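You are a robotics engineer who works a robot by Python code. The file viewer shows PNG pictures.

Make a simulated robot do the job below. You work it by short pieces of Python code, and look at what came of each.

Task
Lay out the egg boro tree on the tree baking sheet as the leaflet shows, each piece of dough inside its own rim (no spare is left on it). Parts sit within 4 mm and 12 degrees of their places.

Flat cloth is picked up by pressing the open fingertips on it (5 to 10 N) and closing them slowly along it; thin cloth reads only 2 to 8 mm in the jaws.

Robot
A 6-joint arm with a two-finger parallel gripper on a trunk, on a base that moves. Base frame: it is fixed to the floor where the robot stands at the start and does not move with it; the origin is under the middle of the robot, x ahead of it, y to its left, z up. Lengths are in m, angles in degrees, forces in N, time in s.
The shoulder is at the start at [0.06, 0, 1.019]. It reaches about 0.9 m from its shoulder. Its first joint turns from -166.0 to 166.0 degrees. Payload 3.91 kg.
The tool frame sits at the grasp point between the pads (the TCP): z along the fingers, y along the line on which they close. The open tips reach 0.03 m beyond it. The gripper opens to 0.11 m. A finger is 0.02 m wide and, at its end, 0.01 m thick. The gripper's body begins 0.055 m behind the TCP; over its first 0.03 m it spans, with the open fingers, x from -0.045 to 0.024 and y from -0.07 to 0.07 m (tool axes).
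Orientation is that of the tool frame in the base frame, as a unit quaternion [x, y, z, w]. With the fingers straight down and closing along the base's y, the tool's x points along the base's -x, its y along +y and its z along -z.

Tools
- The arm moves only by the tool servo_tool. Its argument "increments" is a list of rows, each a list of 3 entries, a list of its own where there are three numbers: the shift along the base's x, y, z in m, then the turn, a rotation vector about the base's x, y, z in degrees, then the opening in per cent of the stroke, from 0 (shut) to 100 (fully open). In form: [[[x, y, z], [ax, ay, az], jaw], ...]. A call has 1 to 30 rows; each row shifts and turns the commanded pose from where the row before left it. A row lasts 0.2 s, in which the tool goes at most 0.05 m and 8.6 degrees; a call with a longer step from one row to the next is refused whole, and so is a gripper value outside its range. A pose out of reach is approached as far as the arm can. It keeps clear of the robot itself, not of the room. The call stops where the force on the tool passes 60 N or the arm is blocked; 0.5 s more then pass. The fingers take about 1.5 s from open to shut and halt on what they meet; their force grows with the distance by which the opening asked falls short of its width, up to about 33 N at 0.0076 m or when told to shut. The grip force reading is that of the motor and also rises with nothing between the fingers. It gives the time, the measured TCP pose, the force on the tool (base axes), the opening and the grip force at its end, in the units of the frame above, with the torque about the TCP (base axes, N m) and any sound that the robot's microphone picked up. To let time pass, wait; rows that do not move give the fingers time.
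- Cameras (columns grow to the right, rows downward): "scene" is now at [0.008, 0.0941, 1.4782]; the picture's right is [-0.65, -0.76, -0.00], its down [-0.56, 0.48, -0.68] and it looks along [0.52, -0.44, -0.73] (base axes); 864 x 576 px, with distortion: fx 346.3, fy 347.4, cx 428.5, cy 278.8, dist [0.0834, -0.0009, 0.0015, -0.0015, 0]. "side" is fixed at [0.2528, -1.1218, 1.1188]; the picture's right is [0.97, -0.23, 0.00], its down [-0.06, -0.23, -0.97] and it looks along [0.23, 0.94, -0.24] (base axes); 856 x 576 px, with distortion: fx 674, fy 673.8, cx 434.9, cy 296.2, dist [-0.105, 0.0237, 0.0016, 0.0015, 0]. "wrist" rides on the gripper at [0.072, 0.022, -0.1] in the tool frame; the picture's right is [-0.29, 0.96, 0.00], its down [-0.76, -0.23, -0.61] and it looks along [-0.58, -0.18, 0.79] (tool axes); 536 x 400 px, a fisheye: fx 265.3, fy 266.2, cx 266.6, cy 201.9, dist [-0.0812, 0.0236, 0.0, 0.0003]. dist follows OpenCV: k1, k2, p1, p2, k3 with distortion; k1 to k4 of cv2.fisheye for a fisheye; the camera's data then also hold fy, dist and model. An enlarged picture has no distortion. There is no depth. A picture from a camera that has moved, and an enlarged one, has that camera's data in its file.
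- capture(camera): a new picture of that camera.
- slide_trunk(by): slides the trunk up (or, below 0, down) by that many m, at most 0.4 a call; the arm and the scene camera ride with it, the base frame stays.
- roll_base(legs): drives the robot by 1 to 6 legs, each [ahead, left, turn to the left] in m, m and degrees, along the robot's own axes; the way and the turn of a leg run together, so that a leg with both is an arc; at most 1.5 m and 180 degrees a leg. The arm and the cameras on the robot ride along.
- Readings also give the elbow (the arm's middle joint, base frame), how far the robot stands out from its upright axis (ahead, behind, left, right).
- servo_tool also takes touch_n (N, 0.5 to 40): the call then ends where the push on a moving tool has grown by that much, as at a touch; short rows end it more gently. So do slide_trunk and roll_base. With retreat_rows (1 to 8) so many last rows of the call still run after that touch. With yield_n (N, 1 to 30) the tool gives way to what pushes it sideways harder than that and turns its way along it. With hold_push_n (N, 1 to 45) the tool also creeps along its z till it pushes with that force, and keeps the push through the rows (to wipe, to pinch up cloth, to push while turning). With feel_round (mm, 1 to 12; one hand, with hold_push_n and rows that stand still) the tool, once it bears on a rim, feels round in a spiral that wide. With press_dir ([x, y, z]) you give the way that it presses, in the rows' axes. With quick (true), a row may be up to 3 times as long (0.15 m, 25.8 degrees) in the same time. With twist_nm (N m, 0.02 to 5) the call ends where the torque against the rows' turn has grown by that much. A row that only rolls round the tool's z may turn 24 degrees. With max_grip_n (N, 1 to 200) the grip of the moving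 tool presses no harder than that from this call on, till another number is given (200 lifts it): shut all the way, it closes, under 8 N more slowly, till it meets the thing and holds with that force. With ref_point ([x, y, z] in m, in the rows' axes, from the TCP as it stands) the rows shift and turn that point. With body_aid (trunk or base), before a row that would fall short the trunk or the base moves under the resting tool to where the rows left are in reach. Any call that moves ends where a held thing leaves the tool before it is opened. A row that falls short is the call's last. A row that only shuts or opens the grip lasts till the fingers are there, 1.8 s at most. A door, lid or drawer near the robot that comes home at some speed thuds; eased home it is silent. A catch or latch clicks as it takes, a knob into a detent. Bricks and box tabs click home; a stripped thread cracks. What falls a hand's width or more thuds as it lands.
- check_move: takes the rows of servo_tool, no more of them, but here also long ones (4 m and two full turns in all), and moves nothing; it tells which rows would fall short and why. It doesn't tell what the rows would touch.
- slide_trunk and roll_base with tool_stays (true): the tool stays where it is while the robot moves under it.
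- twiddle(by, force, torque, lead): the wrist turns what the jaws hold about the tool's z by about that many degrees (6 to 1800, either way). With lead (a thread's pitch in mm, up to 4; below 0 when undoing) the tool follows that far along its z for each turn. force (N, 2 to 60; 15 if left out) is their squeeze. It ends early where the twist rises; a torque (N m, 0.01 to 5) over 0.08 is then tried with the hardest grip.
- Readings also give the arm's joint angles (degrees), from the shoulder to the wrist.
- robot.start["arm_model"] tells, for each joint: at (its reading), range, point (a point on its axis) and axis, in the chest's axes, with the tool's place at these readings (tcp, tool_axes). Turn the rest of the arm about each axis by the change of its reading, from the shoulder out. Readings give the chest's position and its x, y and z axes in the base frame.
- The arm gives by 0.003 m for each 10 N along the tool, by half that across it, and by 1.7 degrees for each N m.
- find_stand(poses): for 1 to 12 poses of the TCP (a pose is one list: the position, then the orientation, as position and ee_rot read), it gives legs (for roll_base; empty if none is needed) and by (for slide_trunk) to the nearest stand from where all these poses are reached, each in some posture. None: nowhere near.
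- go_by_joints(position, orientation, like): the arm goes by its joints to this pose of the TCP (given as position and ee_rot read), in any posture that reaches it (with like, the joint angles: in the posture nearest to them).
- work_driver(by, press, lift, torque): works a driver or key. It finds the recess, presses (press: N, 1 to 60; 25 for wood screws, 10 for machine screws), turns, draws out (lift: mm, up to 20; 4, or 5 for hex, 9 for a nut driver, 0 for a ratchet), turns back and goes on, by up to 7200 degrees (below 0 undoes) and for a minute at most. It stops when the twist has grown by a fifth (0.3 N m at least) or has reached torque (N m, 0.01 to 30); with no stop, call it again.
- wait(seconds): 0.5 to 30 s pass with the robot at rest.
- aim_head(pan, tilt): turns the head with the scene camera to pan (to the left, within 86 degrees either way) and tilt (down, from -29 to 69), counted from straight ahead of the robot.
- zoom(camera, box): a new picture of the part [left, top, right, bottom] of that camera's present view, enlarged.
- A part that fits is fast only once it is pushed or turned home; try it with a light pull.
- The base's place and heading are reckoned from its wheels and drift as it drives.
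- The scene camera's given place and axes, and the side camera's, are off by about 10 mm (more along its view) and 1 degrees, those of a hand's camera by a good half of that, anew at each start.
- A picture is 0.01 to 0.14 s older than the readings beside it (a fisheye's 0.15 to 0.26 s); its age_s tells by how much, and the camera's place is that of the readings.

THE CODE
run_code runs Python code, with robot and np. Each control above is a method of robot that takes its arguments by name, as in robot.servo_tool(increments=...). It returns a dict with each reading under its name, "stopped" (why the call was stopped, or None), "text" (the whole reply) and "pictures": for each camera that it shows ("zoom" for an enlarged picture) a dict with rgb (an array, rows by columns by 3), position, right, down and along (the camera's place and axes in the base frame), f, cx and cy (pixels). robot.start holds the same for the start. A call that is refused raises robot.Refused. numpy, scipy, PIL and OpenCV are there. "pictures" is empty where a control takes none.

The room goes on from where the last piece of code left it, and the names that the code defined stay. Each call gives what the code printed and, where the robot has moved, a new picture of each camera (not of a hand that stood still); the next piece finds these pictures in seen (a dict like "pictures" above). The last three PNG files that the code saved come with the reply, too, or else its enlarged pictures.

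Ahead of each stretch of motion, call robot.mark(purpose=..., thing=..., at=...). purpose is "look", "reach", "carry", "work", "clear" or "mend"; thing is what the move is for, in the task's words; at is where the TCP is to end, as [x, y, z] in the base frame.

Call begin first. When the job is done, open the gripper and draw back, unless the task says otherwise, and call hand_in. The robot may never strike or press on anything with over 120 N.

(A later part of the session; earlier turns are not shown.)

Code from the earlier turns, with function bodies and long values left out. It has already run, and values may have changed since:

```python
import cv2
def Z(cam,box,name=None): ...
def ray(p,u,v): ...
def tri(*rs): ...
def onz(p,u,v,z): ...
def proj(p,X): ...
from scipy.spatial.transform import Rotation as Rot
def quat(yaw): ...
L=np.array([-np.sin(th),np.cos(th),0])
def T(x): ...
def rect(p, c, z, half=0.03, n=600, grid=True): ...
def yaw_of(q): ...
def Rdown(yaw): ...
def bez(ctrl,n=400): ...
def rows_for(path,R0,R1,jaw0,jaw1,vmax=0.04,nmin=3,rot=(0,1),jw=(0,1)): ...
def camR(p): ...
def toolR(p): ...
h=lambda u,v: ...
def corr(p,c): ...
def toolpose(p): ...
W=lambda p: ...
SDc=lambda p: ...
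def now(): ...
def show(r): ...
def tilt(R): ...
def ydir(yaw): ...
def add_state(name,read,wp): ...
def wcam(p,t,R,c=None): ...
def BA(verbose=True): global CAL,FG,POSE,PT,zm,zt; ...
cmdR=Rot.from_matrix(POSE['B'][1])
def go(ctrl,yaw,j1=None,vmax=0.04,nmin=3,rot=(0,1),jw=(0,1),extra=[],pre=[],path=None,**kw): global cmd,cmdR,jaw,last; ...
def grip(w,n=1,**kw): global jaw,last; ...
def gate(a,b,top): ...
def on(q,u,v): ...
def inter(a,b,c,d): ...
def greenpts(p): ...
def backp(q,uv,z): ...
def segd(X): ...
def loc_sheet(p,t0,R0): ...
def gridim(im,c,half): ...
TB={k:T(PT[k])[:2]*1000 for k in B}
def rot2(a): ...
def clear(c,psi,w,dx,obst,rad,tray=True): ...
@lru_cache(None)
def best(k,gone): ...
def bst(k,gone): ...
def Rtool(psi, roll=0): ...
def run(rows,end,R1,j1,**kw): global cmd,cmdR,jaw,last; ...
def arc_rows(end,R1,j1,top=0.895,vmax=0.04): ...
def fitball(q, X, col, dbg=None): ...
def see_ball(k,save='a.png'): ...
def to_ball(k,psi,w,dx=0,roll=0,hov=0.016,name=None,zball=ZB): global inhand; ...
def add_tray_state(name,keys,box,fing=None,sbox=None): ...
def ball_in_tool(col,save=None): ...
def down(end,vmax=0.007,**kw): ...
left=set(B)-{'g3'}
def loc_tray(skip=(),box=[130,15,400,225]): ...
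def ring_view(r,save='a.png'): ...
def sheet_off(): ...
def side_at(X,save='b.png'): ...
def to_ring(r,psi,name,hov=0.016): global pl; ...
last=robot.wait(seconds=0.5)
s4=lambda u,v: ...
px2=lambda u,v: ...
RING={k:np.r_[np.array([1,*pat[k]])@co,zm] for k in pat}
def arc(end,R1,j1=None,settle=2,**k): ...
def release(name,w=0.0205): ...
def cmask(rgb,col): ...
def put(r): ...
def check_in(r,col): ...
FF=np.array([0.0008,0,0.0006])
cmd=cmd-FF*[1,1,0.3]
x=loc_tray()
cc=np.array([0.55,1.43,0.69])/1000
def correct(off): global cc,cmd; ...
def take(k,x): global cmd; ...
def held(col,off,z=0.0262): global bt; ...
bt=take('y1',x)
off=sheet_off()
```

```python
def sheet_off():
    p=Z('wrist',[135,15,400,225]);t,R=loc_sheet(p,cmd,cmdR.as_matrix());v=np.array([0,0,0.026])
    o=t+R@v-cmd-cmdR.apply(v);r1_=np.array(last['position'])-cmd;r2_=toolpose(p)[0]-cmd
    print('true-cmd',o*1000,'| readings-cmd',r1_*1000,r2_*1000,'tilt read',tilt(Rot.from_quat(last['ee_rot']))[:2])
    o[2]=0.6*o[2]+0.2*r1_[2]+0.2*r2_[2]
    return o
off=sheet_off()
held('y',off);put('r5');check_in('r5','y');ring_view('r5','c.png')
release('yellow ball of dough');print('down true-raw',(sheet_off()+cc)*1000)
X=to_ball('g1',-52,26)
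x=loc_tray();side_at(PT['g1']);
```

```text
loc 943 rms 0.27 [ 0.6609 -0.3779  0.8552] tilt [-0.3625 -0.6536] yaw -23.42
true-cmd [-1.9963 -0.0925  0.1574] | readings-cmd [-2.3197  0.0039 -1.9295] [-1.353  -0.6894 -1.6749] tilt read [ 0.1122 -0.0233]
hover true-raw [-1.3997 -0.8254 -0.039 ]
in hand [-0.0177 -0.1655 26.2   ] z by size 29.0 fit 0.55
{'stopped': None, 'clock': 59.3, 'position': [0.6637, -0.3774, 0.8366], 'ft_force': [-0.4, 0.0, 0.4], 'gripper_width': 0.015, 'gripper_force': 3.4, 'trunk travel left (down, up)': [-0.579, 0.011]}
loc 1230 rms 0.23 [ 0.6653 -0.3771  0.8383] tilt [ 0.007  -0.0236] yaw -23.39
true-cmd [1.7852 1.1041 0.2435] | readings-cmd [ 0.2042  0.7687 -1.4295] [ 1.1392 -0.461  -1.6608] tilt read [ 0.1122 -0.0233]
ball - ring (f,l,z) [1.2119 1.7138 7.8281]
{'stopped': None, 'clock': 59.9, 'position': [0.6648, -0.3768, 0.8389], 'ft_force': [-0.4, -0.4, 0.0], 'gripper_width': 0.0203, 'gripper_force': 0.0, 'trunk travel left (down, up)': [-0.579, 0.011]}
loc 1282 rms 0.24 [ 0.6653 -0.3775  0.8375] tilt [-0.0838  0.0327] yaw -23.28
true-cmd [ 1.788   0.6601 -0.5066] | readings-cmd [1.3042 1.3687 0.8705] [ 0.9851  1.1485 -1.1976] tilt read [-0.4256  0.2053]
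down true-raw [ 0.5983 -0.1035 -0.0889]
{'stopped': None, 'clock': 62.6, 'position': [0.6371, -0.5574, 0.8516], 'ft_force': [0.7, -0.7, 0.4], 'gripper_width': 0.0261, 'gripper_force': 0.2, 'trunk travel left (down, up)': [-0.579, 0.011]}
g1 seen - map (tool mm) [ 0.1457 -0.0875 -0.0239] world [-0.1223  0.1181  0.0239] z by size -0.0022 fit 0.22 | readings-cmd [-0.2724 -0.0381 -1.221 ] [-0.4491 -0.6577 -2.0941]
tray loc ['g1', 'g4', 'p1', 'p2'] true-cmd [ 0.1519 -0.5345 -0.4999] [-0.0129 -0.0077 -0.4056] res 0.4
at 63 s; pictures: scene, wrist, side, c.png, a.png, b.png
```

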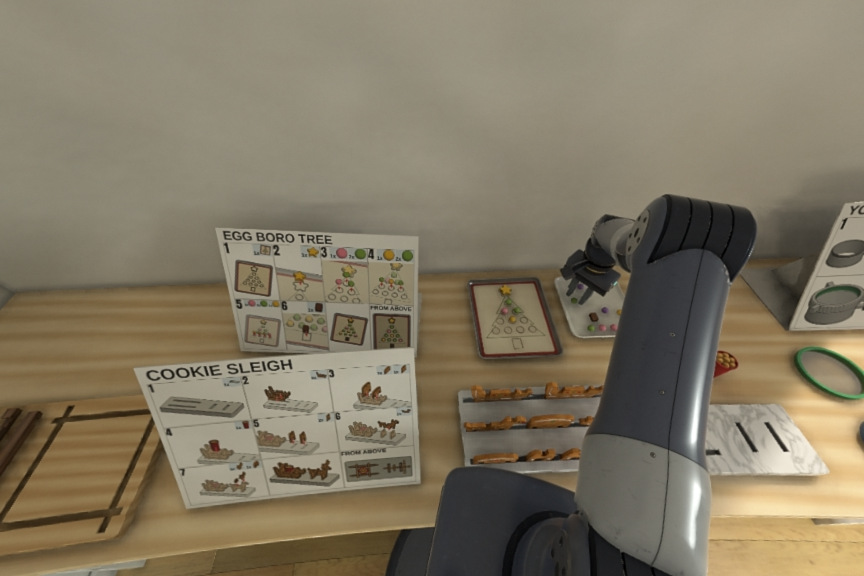

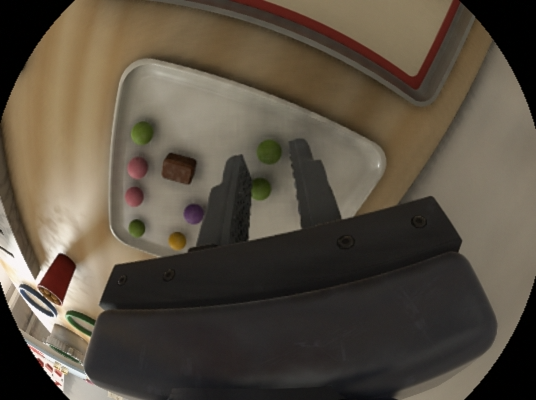

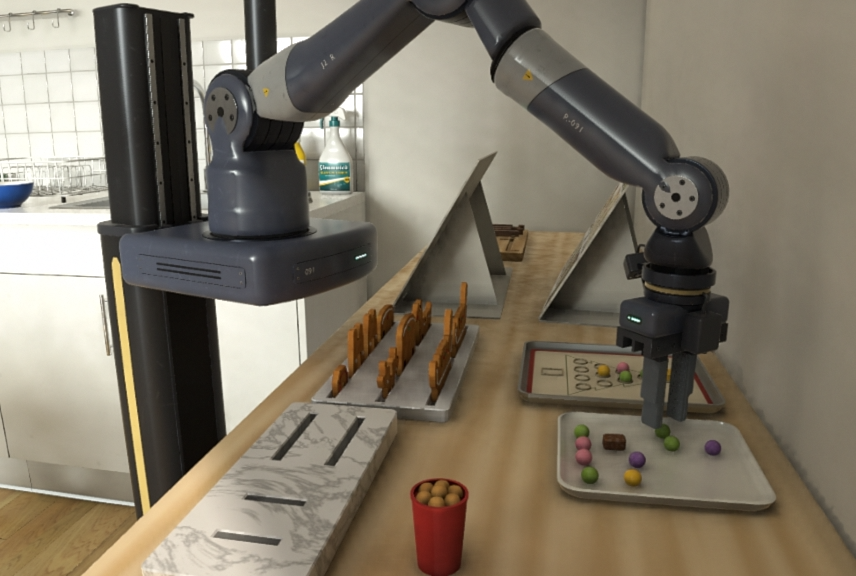

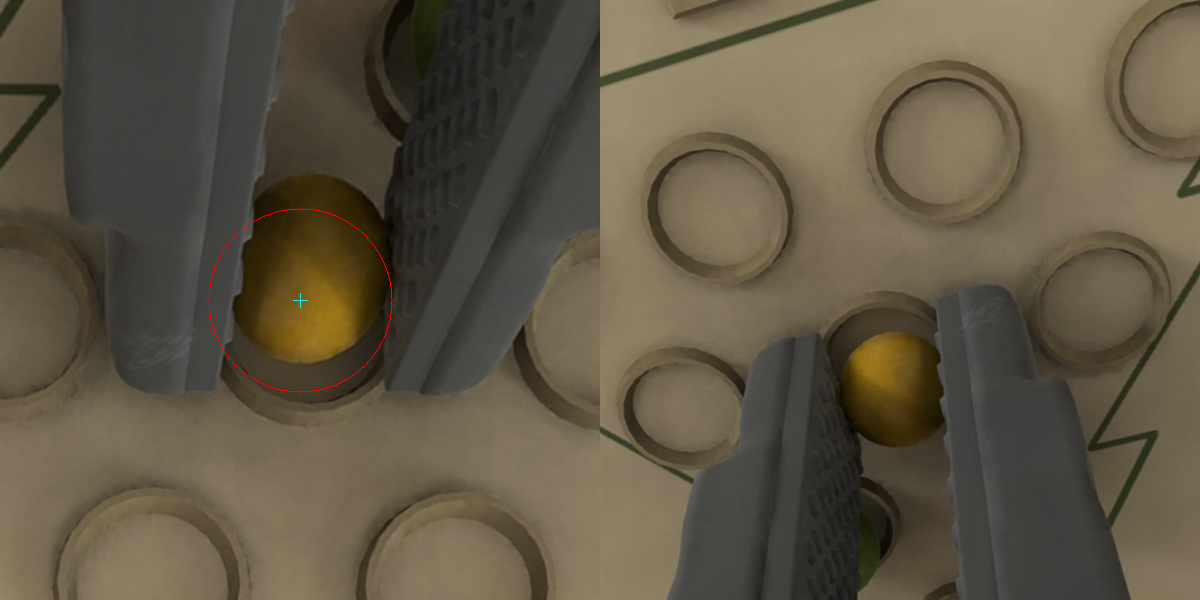

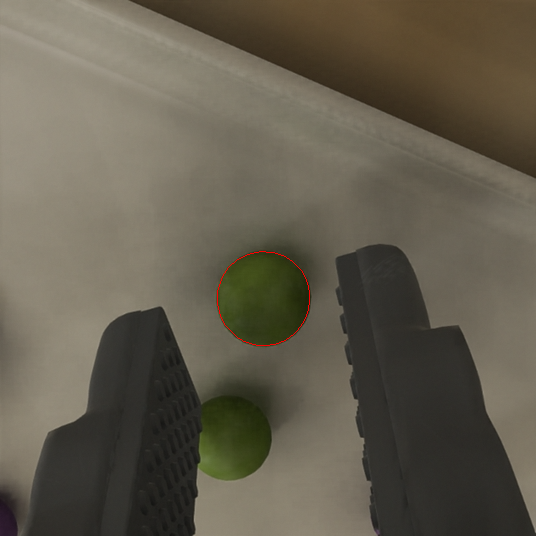

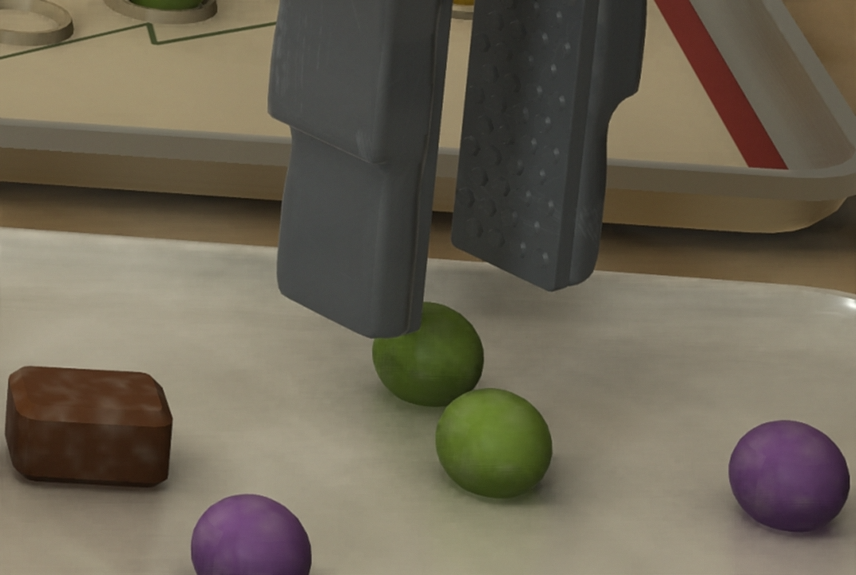

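```python
def correct(off,gain=0.5):
    global cmd,cc
    hv=(cc+off)*1000;print('hover true-raw',hv)
    mean=np.array([0.55,-0.13,0.5]) if cmd@L>-0.2 else np.array([-0.45,-0.75,0.45])
    pred=(mean+gain*(hv-mean))/1000
    cmd=cmd+pred-cc;cc=pred
def area(sheet):
    global cmd,cc
    pred=(np.array([0.55,-0.13,0.5]) if sheet else np.array([-0.45,-0.75,0.45]))/1000
    cmd=cmd+pred-cc;cc=pred
bt=take('g1',x)
area(True)
to_ring('r4',-58,'green')
off=sheet_off()
last=robot.wait(seconds=0.5)
off=sheet_off();ring_view('r4');side_at(RING['r4']);
```

```text
g1 seen - map (tool mm) [-0.1693 -0.0165 -0.0239] world [ 0.0278 -0.1678  0.0239] z by size -0.0028 fit 0.22 | readings-cmd [-0.4243  0.4963 -0.7211] [-0.601  -0.1233 -1.5941]
hover true-raw [-1.0379 -1.2981 -0.2194]
{'stopped': None, 'clock': 63.7, 'position': [0.6379, -0.5563, 0.8356], 'ft_force': [0.0, -0.2, 0.0], 'gripper_width': 0.0261, 'gripper_force': 0.0, 'trunk travel left (down, up)': [-0.579, 0.011]}
in hand [-0.1632 -0.537  26.8   ] z by size 30.7 fit 0.24
{'stopped': None, 'clock': 64.9, 'position': [0.6372, -0.5572, 0.838], 'ft_force': [-0.3, 0.2, 1.6], 'gripper_width': 0.0147, 'gripper_force': 6.5, 'trunk travel left (down, up)': [-0.579, 0.011]}
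tray loc ['g4', 'g5', 'p1', 'p2'] true-cmd [0.2603 0.0729 0.457 ] [-0.0364  0.0266 -0.2525] res 0.5
down true-raw [-0.4836 -0.9511  0.5723]
in hand [ 0.2059 -0.108  26.8   ] z by size 30.0 fit 0.48
{'stopped': None, 'clock': 67.4, 'position': [0.6764, -0.3498, 0.856], 'ft_force': [0.5, -0.1, 0.0], 'gripper_width': 0.0147, 'gripper_force': 6.2, 'trunk travel left (down, up)': [-0.579, 0.011]}
loc 448 rms 0.22 [ 0.6762 -0.351   0.8536] tilt [0.5264 0.0544] yaw -81.28
true-cmd [-0.089  -0.3382 -1.3826] | readings-cmd [0.1311 0.6717 0.9705] [-1.1457 -1.1428  0.2599] tilt read [0.0626 0.2485]
loc 488 rms 0.33 [ 0.6756 -0.3509  0.8552] tilt [-0.3797 -0.1905] yaw -81.56
true-cmd [-0.6149 -0.6377  0.1987] | readings-cmd [-0.0689  0.6717  1.0705] [-1.232  -1.2129  0.3363] tilt read [0.0622 0.2486]
at 68 s; pictures: scene, wrist, side, c.png, a.png, b.png
```

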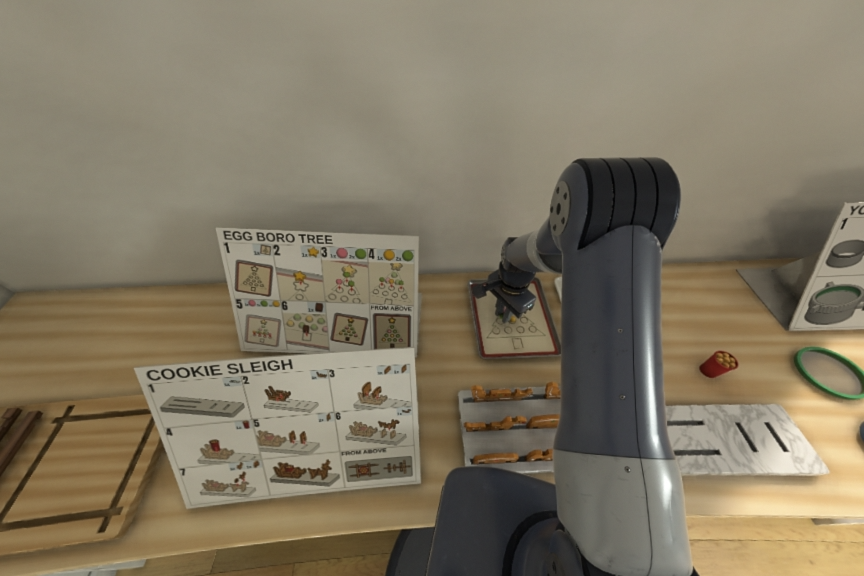

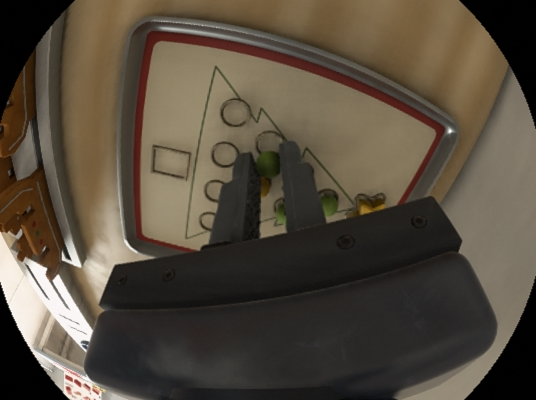

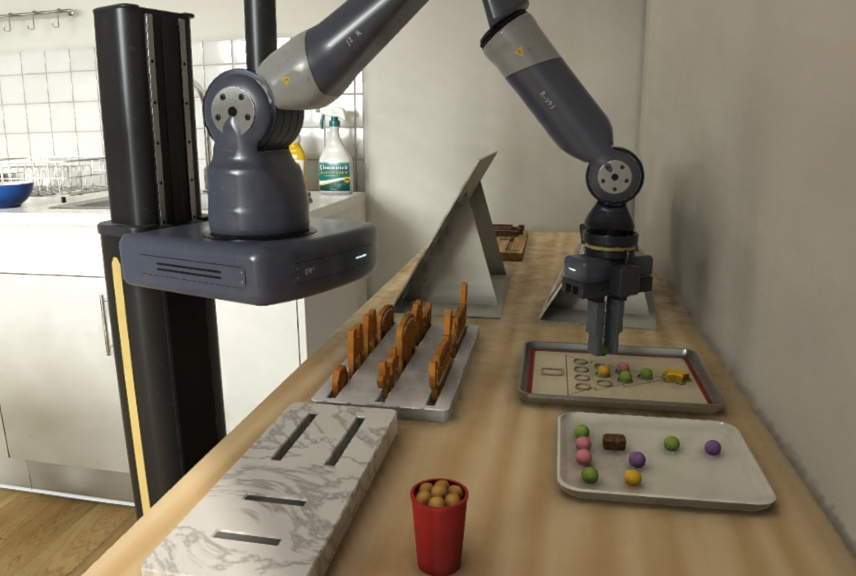

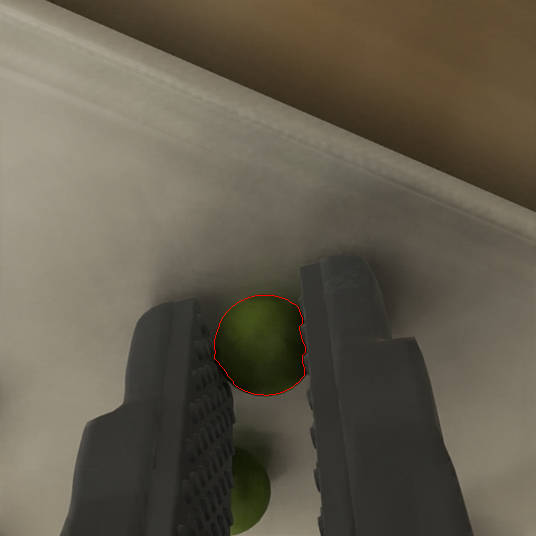

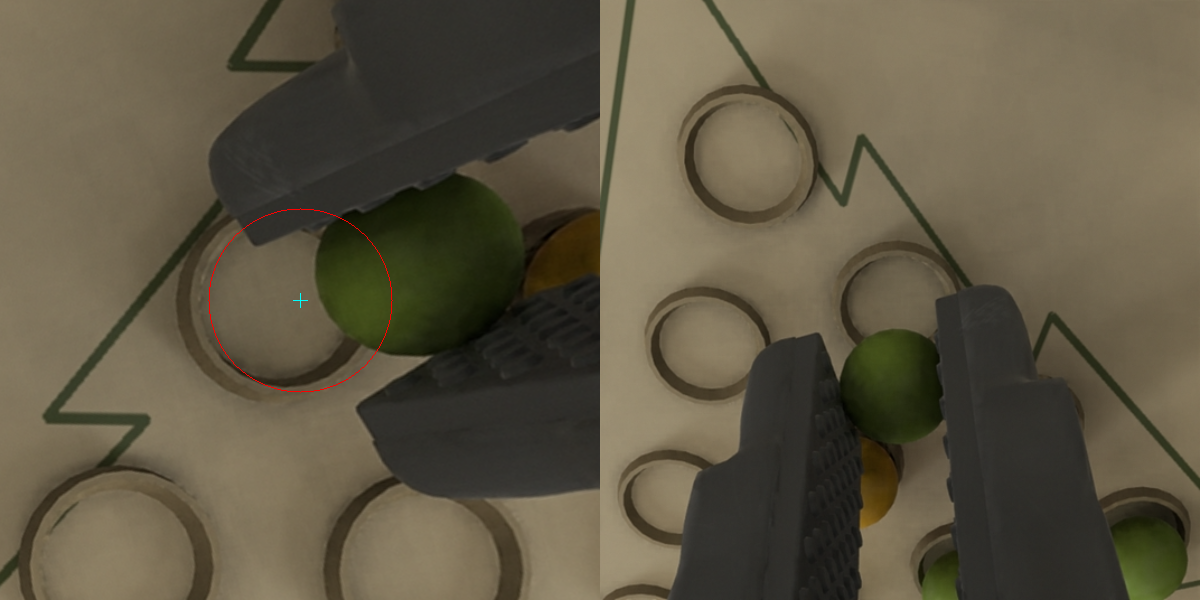

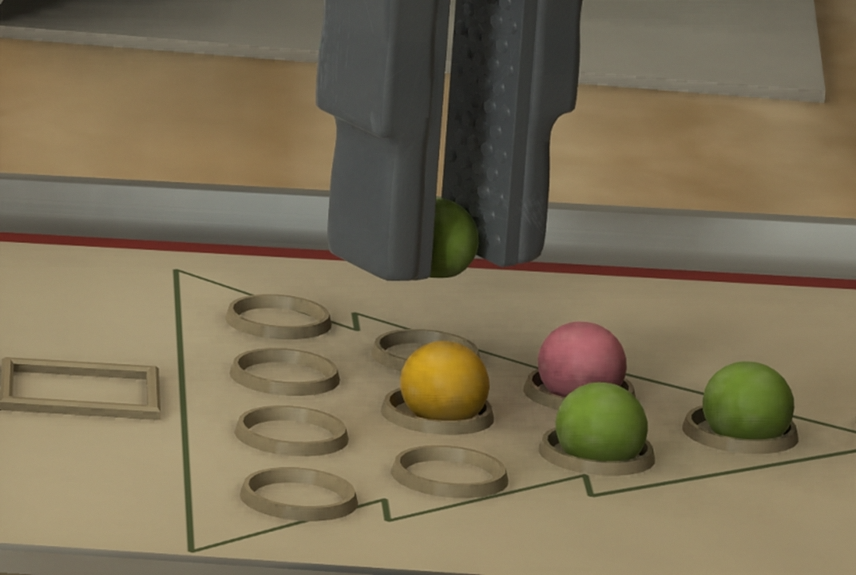

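```python
def greenpts(p):
    im=cv2.GaussianBlur(p['rgb'].astype(np.float32),(0,0),0.6);r_,g_,b_=im[...,0],im[...,1],im[...,2]
    bg=cv2.morphologyEx(r_,cv2.MORPH_CLOSE,np.ones((9,9),np.uint8))
    m=(g_>r_*0.955)&(g_>b_*1.2)&(r_<0.78*bg)&(bg>70)
    v,u=np.nonzero(m);return np.stack([u,v],1).astype(float)
off=sheet_off()
held('g',off,0.0265);put('r4');check_in('r4','g');ring_view('r4','c.png')
release('green ball of dough');print('down true-raw',(sheet_off()+cc)*1000)
area(False)
X=to_ball('g2',5,28)
x=loc_tray();side_at(PT['g2']);
```

```text
loc 1043 rms 0.32 [ 0.6759 -0.3511  0.8545] tilt [ 0.0951 -0.0162] yaw -81.21
true-cmd [-0.3608 -0.6302 -0.5085] | readings-cmd [-0.0689  0.6717  1.0705] [-1.232  -1.2129  0.3363] tilt read [0.0622 0.2486]
hover true-raw [ 0.1892 -0.7602  0.4763]
in hand [ 0.2822 -0.0326 26.5   ] z by size 29.1 fit 0.47
{'stopped': None, 'clock': 69.0, 'position': [0.6758, -0.3506, 0.838], 'ft_force': [-0.8, 0.2, -0.2], 'gripper_width': 0.0147, 'gripper_force': 5.9, 'trunk travel left (down, up)': [-0.579, 0.011]}
loc 1294 rms 0.33 [ 0.6761 -0.3505  0.8396] tilt [0.0398 0.0254] yaw -81.2
true-cmd [-0.0745  0.11    1.2467] | readings-cmd [-0.4064 -0.0412 -0.3295] [-0.9917  0.4413 -0.8893] tilt read [0.0622 0.2486]
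ball - ring (f,l,z) [-0.1115  0.0721  8.8043]
{'stopped': None, 'clock': 69.6, 'position': [0.6752, -0.3502, 0.8386], 'ft_force': [0.1, 0.2, -0.1], 'gripper_width': 0.0211, 'gripper_force': 0.1, 'trunk travel left (down, up)': [-0.579, 0.011]}
loc 1252 rms 0.33 [ 0.676  -0.3506  0.8383] tilt [ 0.0328 -0.0359] yaw -81.19
true-cmd [-0.1537 -0.0171 -0.0555] | readings-cmd [-1.0064  0.3588  0.2705] [-1.2114 -0.0574 -0.5768] tilt read [0.1368 0.3356]
down true-raw [ 0.2159 -0.4622  0.3936]
{'stopped': None, 'clock': 72.5, 'position': [0.6302, -0.5844, 0.8526], 'ft_force': [0.2, -0.8, -0.3], 'gripper_width': 0.0278, 'gripper_force': 0.0, 'trunk travel left (down, up)': [-0.579, 0.011]}
g2 seen - map (tool mm) [-0.2454 -0.5072  0.0254] world [ 0.0766 -0.5582 -0.0254] z by size -0.0032 fit 0.19 | readings-cmd [ 0.2703  1.0299 -0.2704] [ 0.6666  0.3256 -1.1903]
tray loc ['g2', 'g4', 'p1', 'p2', 'v2', 'y2'] true-cmd [-0.1174  0.664   0.7853] [ 0.011   0.075  -0.2759] res 0.6
at 73 s; pictures: scene, wrist, side, c.png, a.png, b.png
```

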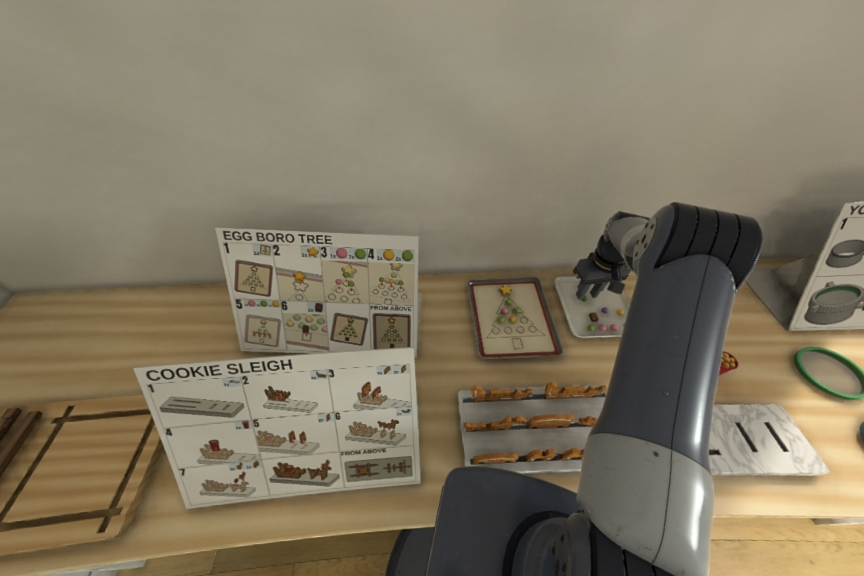

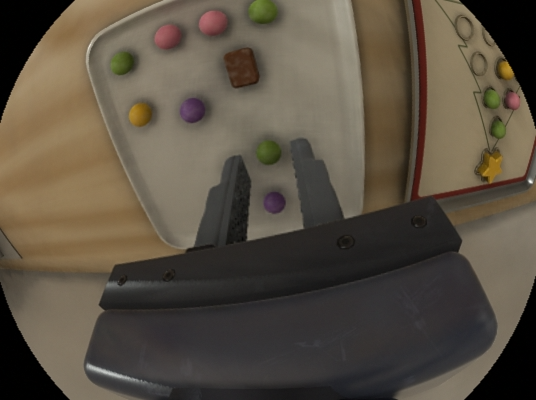

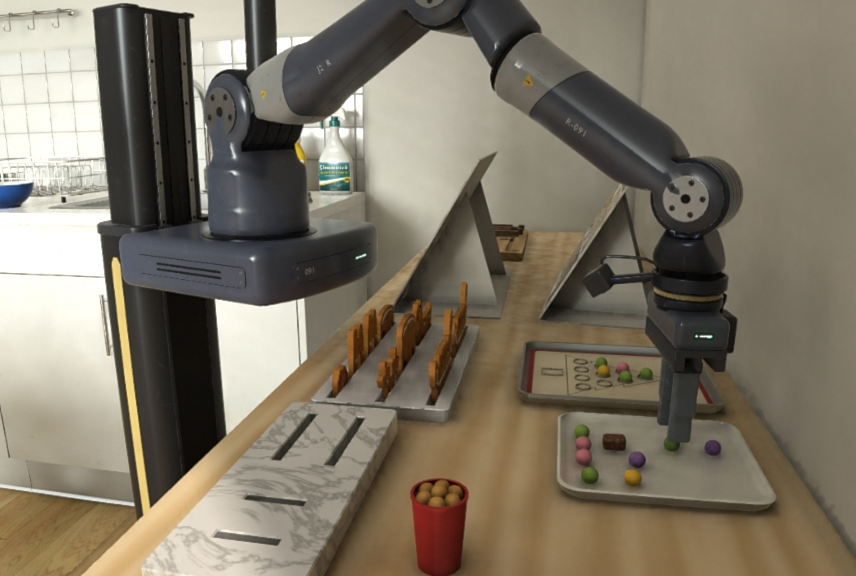

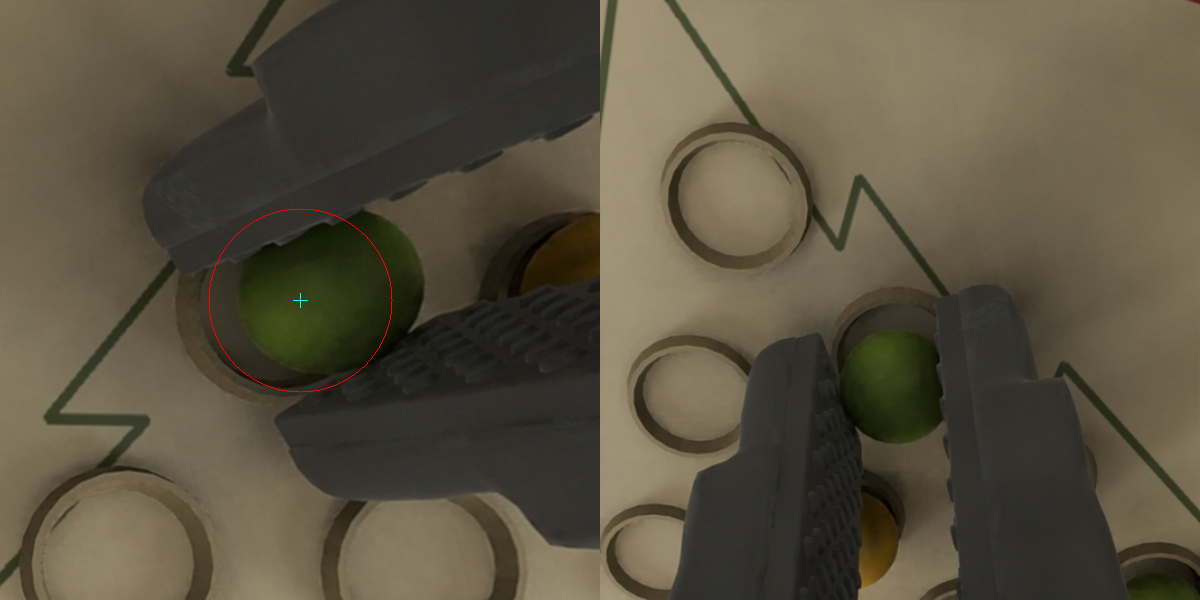

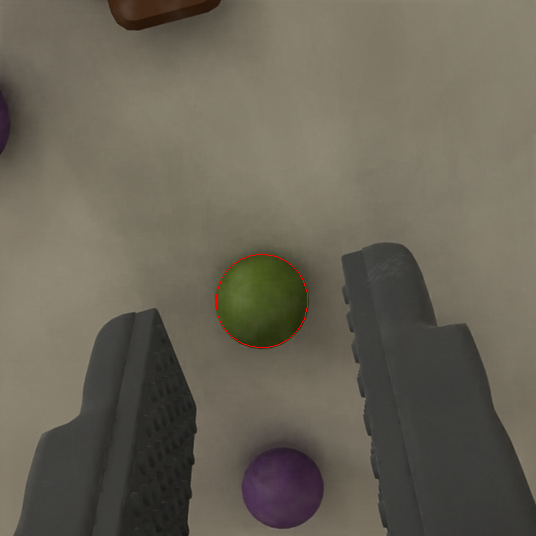

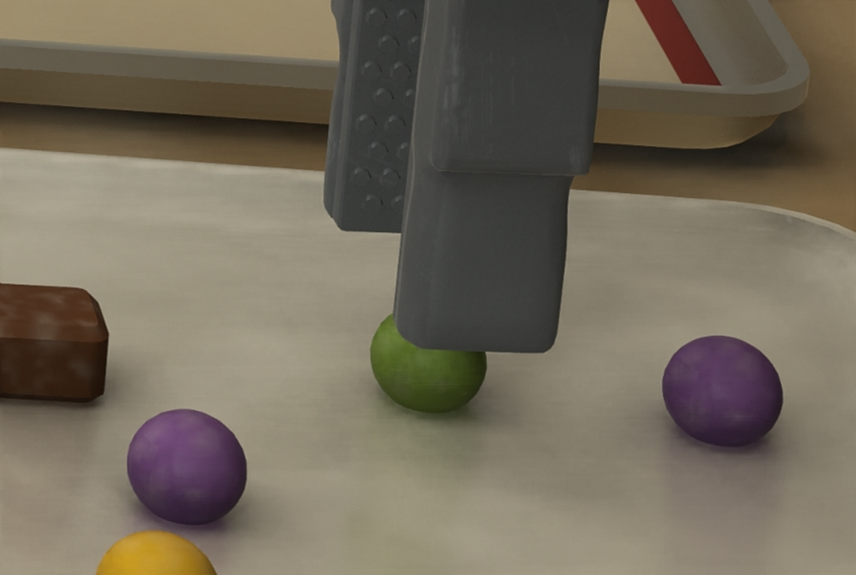

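```python
bt=take('g2',x)
area(True)
to_ring('r6',58,'green')
off=sheet_off();ring_view('r6');side_at(RING['r6']);
```

```text
g2 seen - map (tool mm) [-0.3141 -0.0263  0.0254] world [ 0.2906 -0.122  -0.0254] z by size -0.0024 fit 0.19 | readings-cmd [ 0.3878  0.3659 -1.0557] [ 0.784  -0.3384 -1.9756]
hover true-raw [-0.5674 -0.086   1.2353]
{'stopped': None, 'clock': 73.6, 'position': [0.6308, -0.5854, 0.8369], 'ft_force': [-0.3, 0.1, 0.3], 'gripper_width': 0.0278, 'gripper_force': 0.1, 'trunk travel left (down, up)': [-0.579, 0.011]}
in hand [ 2.2254  1.2167 26.8   ] z by size 31.8 fit 0.24
{'stopped': None, 'clock': 75.4, 'position': [0.6308, -0.5854, 0.8371], 'ft_force': [0.1, 0.2, 0.6], 'gripper_width': 0.015, 'gripper_force': 4.0, 'trunk travel left (down, up)': [-0.579, 0.011]}
tray loc ['g4', 'p1', 'p2', 'v2', 'y2'] true-cmd [ 0.9239 -0.7227  0.6143] [ 0.0305  0.0696 -0.4011] res 0.7
down true-raw [ 0.4152 -1.1407  1.4569]
in hand [ 0.4899 -0.0609 26.8   ] z by size 29.9 fit 0.4
{'stopped': None, 'clock': 78.1, 'position': [0.6498, -0.4058, 0.8556], 'ft_force': [-0.3, -0.9, -0.1], 'gripper_width': 0.015, 'gripper_force': 4.1, 'trunk travel left (down, up)': [-0.579, 0.011]}
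loc 1093 rms 0.32 [ 0.6511 -0.406   0.8538] tilt [-0.1288  0.1377] yaw 34.73
true-cmd [-0.1044 -0.0672 -1.228 ] | readings-cmd [-1.3313  0.2399  0.5705] [-1.5258 -0.781  -0.7752] tilt read [-0.0753 -0.1436]
at 78 s; pictures: scene, wrist, side, c.png, a.png, b.png
```

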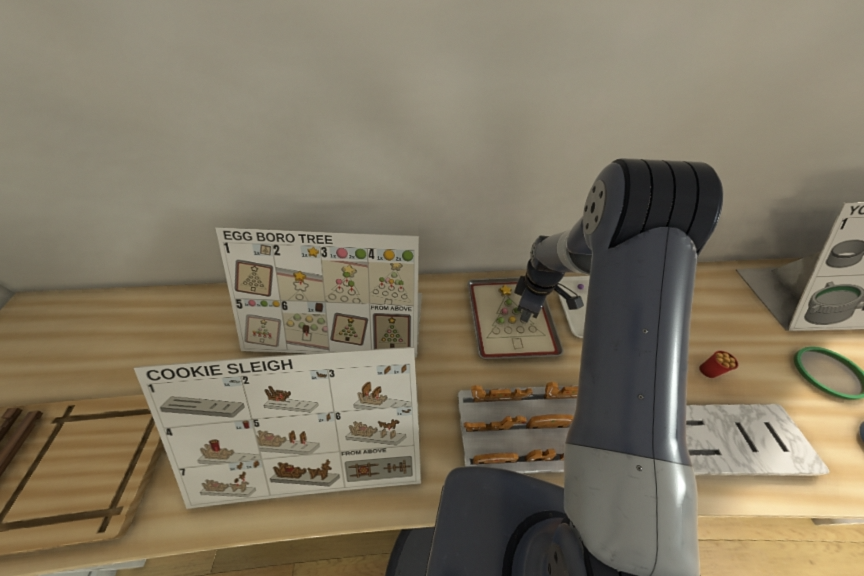

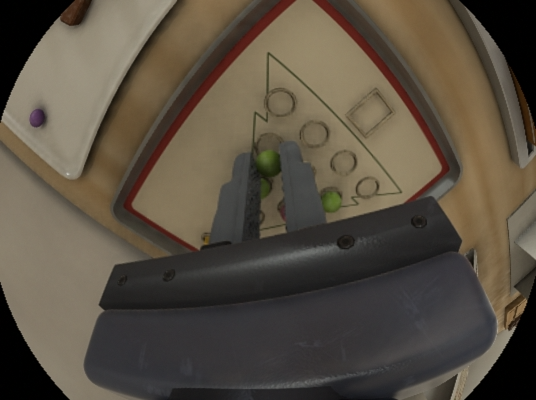

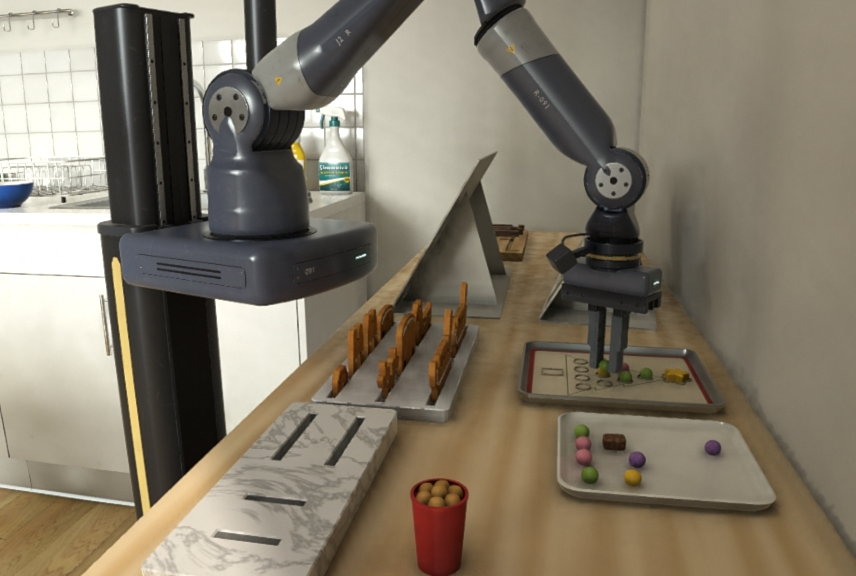

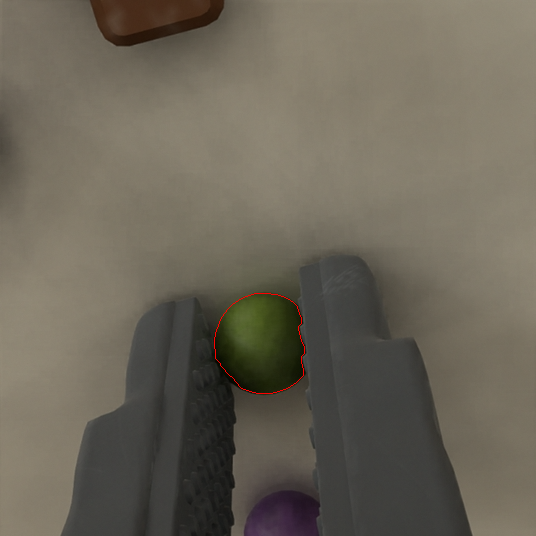

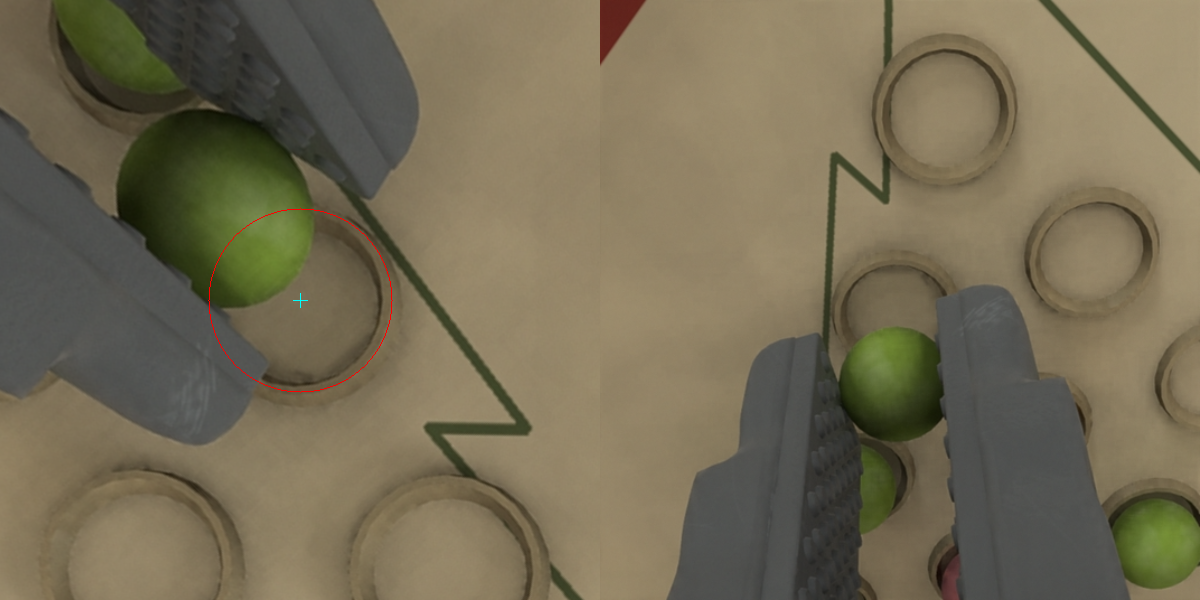

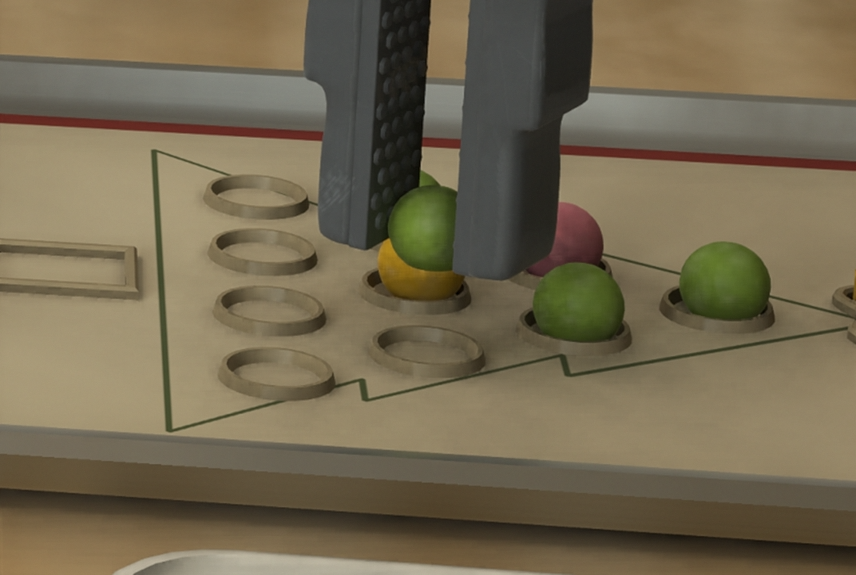

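```python
held('g',off,0.0265);put('r6');check_in('r6','g');side_at(RING['r6'],'c.png')
release('green ball of dough');print('down true-raw',(sheet_off()+cc)*1000)
area(False)
X=to_ball('y2',62,26)
x=loc_tray();side_at(PT['y2']);
```

```text
hover true-raw [ 0.4456 -0.1972 -0.2777]
in hand [ 0.6649 -0.0335 26.5   ] z by size 29.0 fit 0.42
{'stopped': None, 'clock': 79.3, 'position': [0.6521, -0.4062, 0.8392], 'ft_force': [-0.4, -0.2, -0.3], 'gripper_width': 0.015, 'gripper_force': 3.9, 'trunk travel left (down, up)': [-0.579, 0.011]}
loc 1386 rms 0.31 [ 0.652  -0.4058  0.8397] tilt [ 0.0124 -0.0656] yaw 34.67
true-cmd [0.7447 0.1477 1.4082] | readings-cmd [ 0.8097 -0.238   0.8705] [-0.4589 -1.0667 -0.2076] tilt read [-0.0753 -0.1436]
ball - ring (f,l,z) [0.6278 0.4269 9.2775]
{'stopped': None, 'clock': 79.8, 'position': [0.6522, -0.406, 0.8393], 'ft_force': [-0.6, -0.5, 0.1], 'gripper_width': 0.0199, 'gripper_force': 0.1, 'trunk travel left (down, up)': [-0.579, 0.011]}
loc 1363 rms 0.31 [ 0.6518 -0.4062  0.8385] tilt [-0.1062  0.0082] yaw 34.66
true-cmd [ 0.4806 -0.2776  0.2063] | readings-cmd [ 0.9097 -0.038   0.9705] [-0.2857 -0.7648 -0.098 ] tilt read [-0.1094 -0.0342]
down true-raw [ 0.9784 -0.4412  0.4094]
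{'stopped': None, 'clock': 82.5, 'position': [0.5557, -0.635, 0.8509], 'ft_force': [0.6, -0.4, 0.2], 'gripper_width': 0.026, 'gripper_force': 0.1, 'trunk travel left (down, up)': [-0.579, 0.011]}
y2 seen - map (tool mm) [-1.6301 -0.8257 -0.0052] world [1.7865 0.3842 0.0052] z by size -0.0034 fit 0.26 | readings-cmd [-0.7473  0.1487 -1.9398] [-0.32    0.1601 -0.4571]
tray loc ['g4', 'g5', 'p1', 'p2', 'y2'] true-cmd [-1.4546 -0.1955 -0.0763] [ 0.0096  0.0071 -0.091 ] res 0.5
at 83 s; pictures: scene, wrist, side, c.png, a.png, b.png
```

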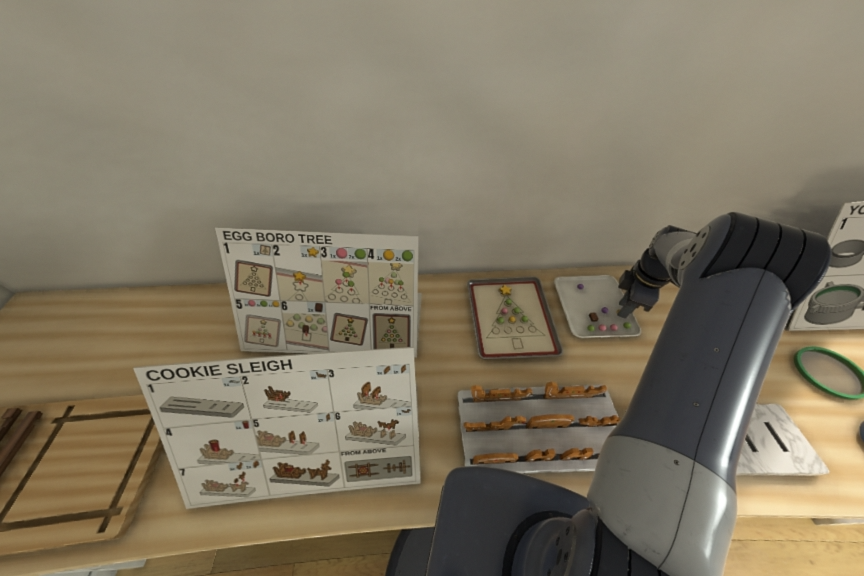

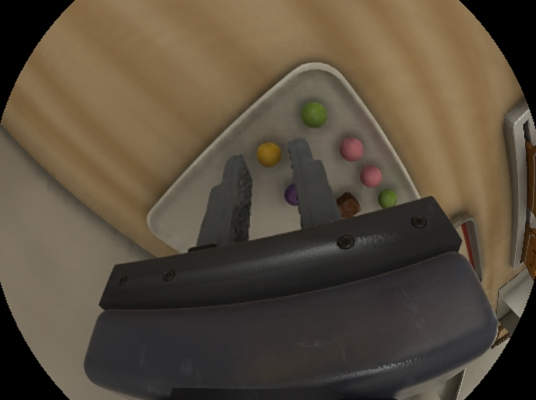

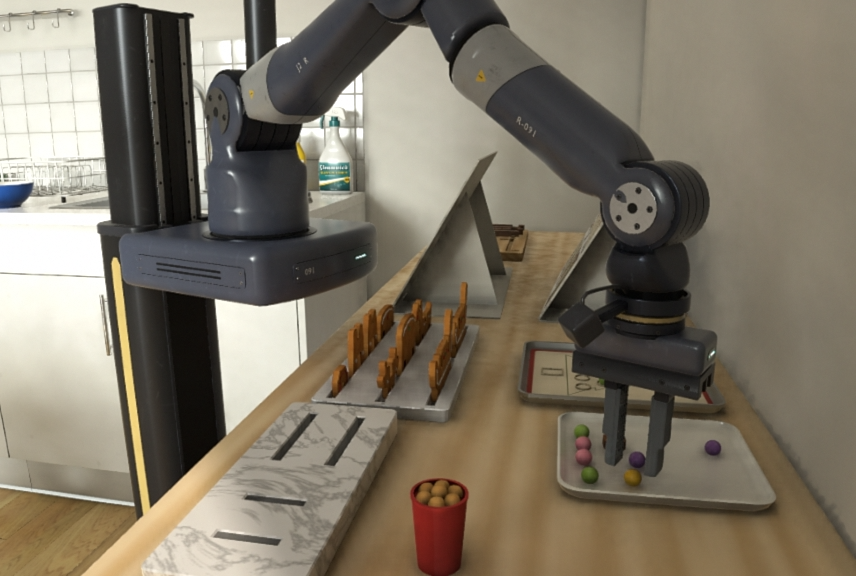

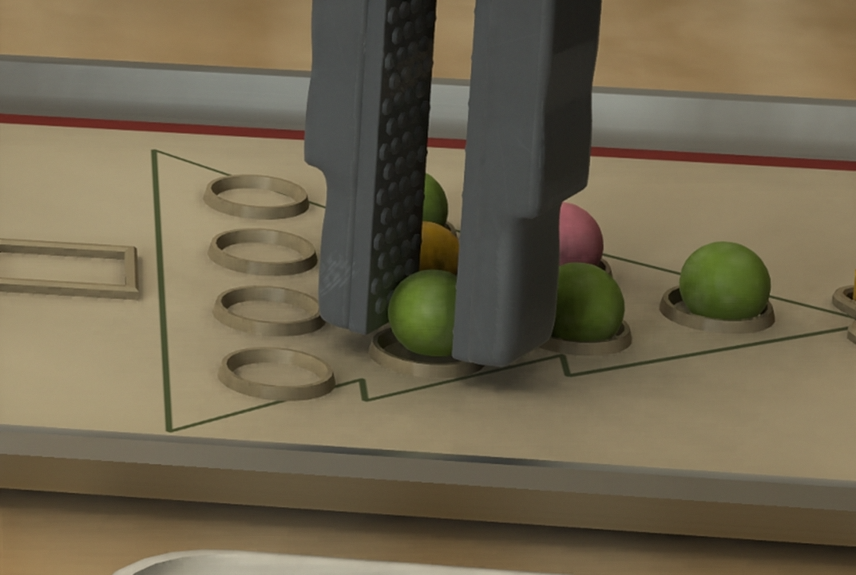

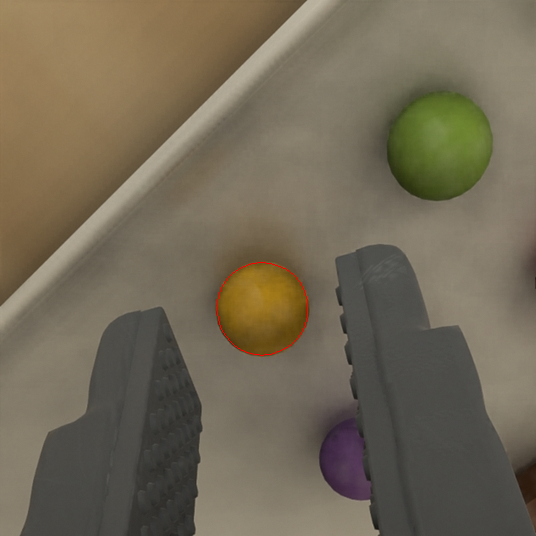

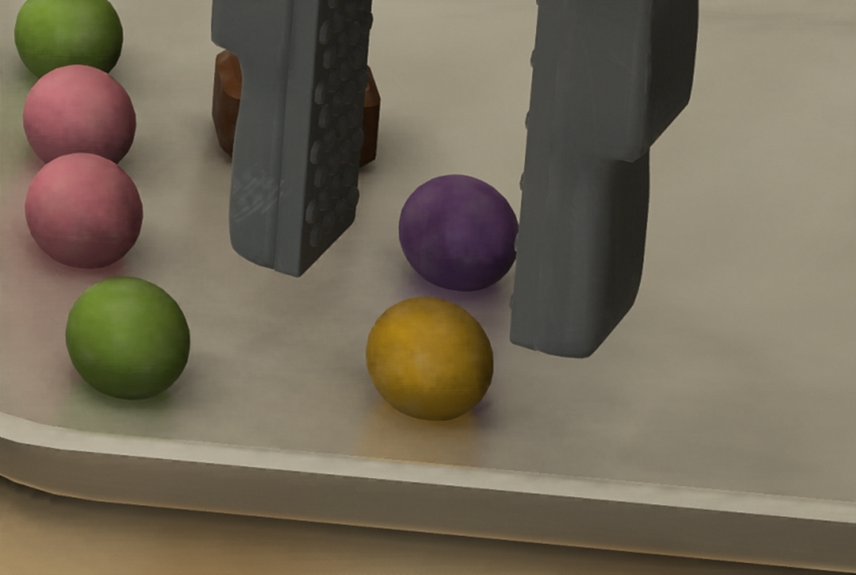

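```python
bt=take('y2',x)
area(True)
to_ring('r7',0,'yellow')
off=sheet_off();ring_view('r7');side_at(RING['r4']);
```

```text
y2 seen - map (tool mm) [-0.3421 -0.0456 -0.0052] world [0.2945 0.1798 0.0052] z by size -0.0036 fit 0.25 | readings-cmd [ 0.7073  0.3442 -1.8635] [ 1.1347  0.3556 -0.3809]
hover true-raw [-1.9046 -0.9455  0.3737]
{'stopped': None, 'clock': 83.7, 'position': [0.557, -0.6341, 0.8361], 'ft_force': [-0.3, -0.1, -0.6], 'gripper_width': 0.026, 'gripper_force': 0.1, 'trunk travel left (down, up)': [-0.579, 0.011]}
in hand [ 1.1175 -0.3583 26.8   ] z by size 29.9 fit 0.28
{'stopped': None, 'clock': 85.1, 'position': [0.5575, -0.6341, 0.8366], 'ft_force': [0.7, -0.1, 2.7], 'gripper_width': 0.0149, 'gripper_force': 6.0, 'trunk travel left (down, up)': [-0.579, 0.011]}
tray loc ['g5', 'p1', 'p2'] true-cmd [ 0.8052  0.6168 -0.1741] [ 0.0028 -0.0092 -0.0157] res 0.4
down true-raw [-0.3721 -0.231   0.2378]
in hand [ 0.8316 -0.1763 26.8   ] z by size 30.1 fit 0.39
{'stopped': None, 'clock': 88.4, 'position': [0.6587, -0.3246, 0.8554], 'ft_force': [0.3, 0.6, -0.9], 'gripper_width': 0.0149, 'gripper_force': 5.4, 'trunk travel left (down, up)': [-0.579, 0.011]}
loc 555 rms 0.28 [ 0.6591 -0.3241  0.8561] tilt [-0.0079 -0.1187] yaw -23.07
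true-cmd [0.5554 1.3537 1.0617] | readings-cmd [0.1061 0.8881 0.3705] [ 0.1313  1.5658 -1.4609] tilt read [-0.1123  0.0229]
at 88 s; pictures: scene, wrist, side, c.png, a.png, b.png
```

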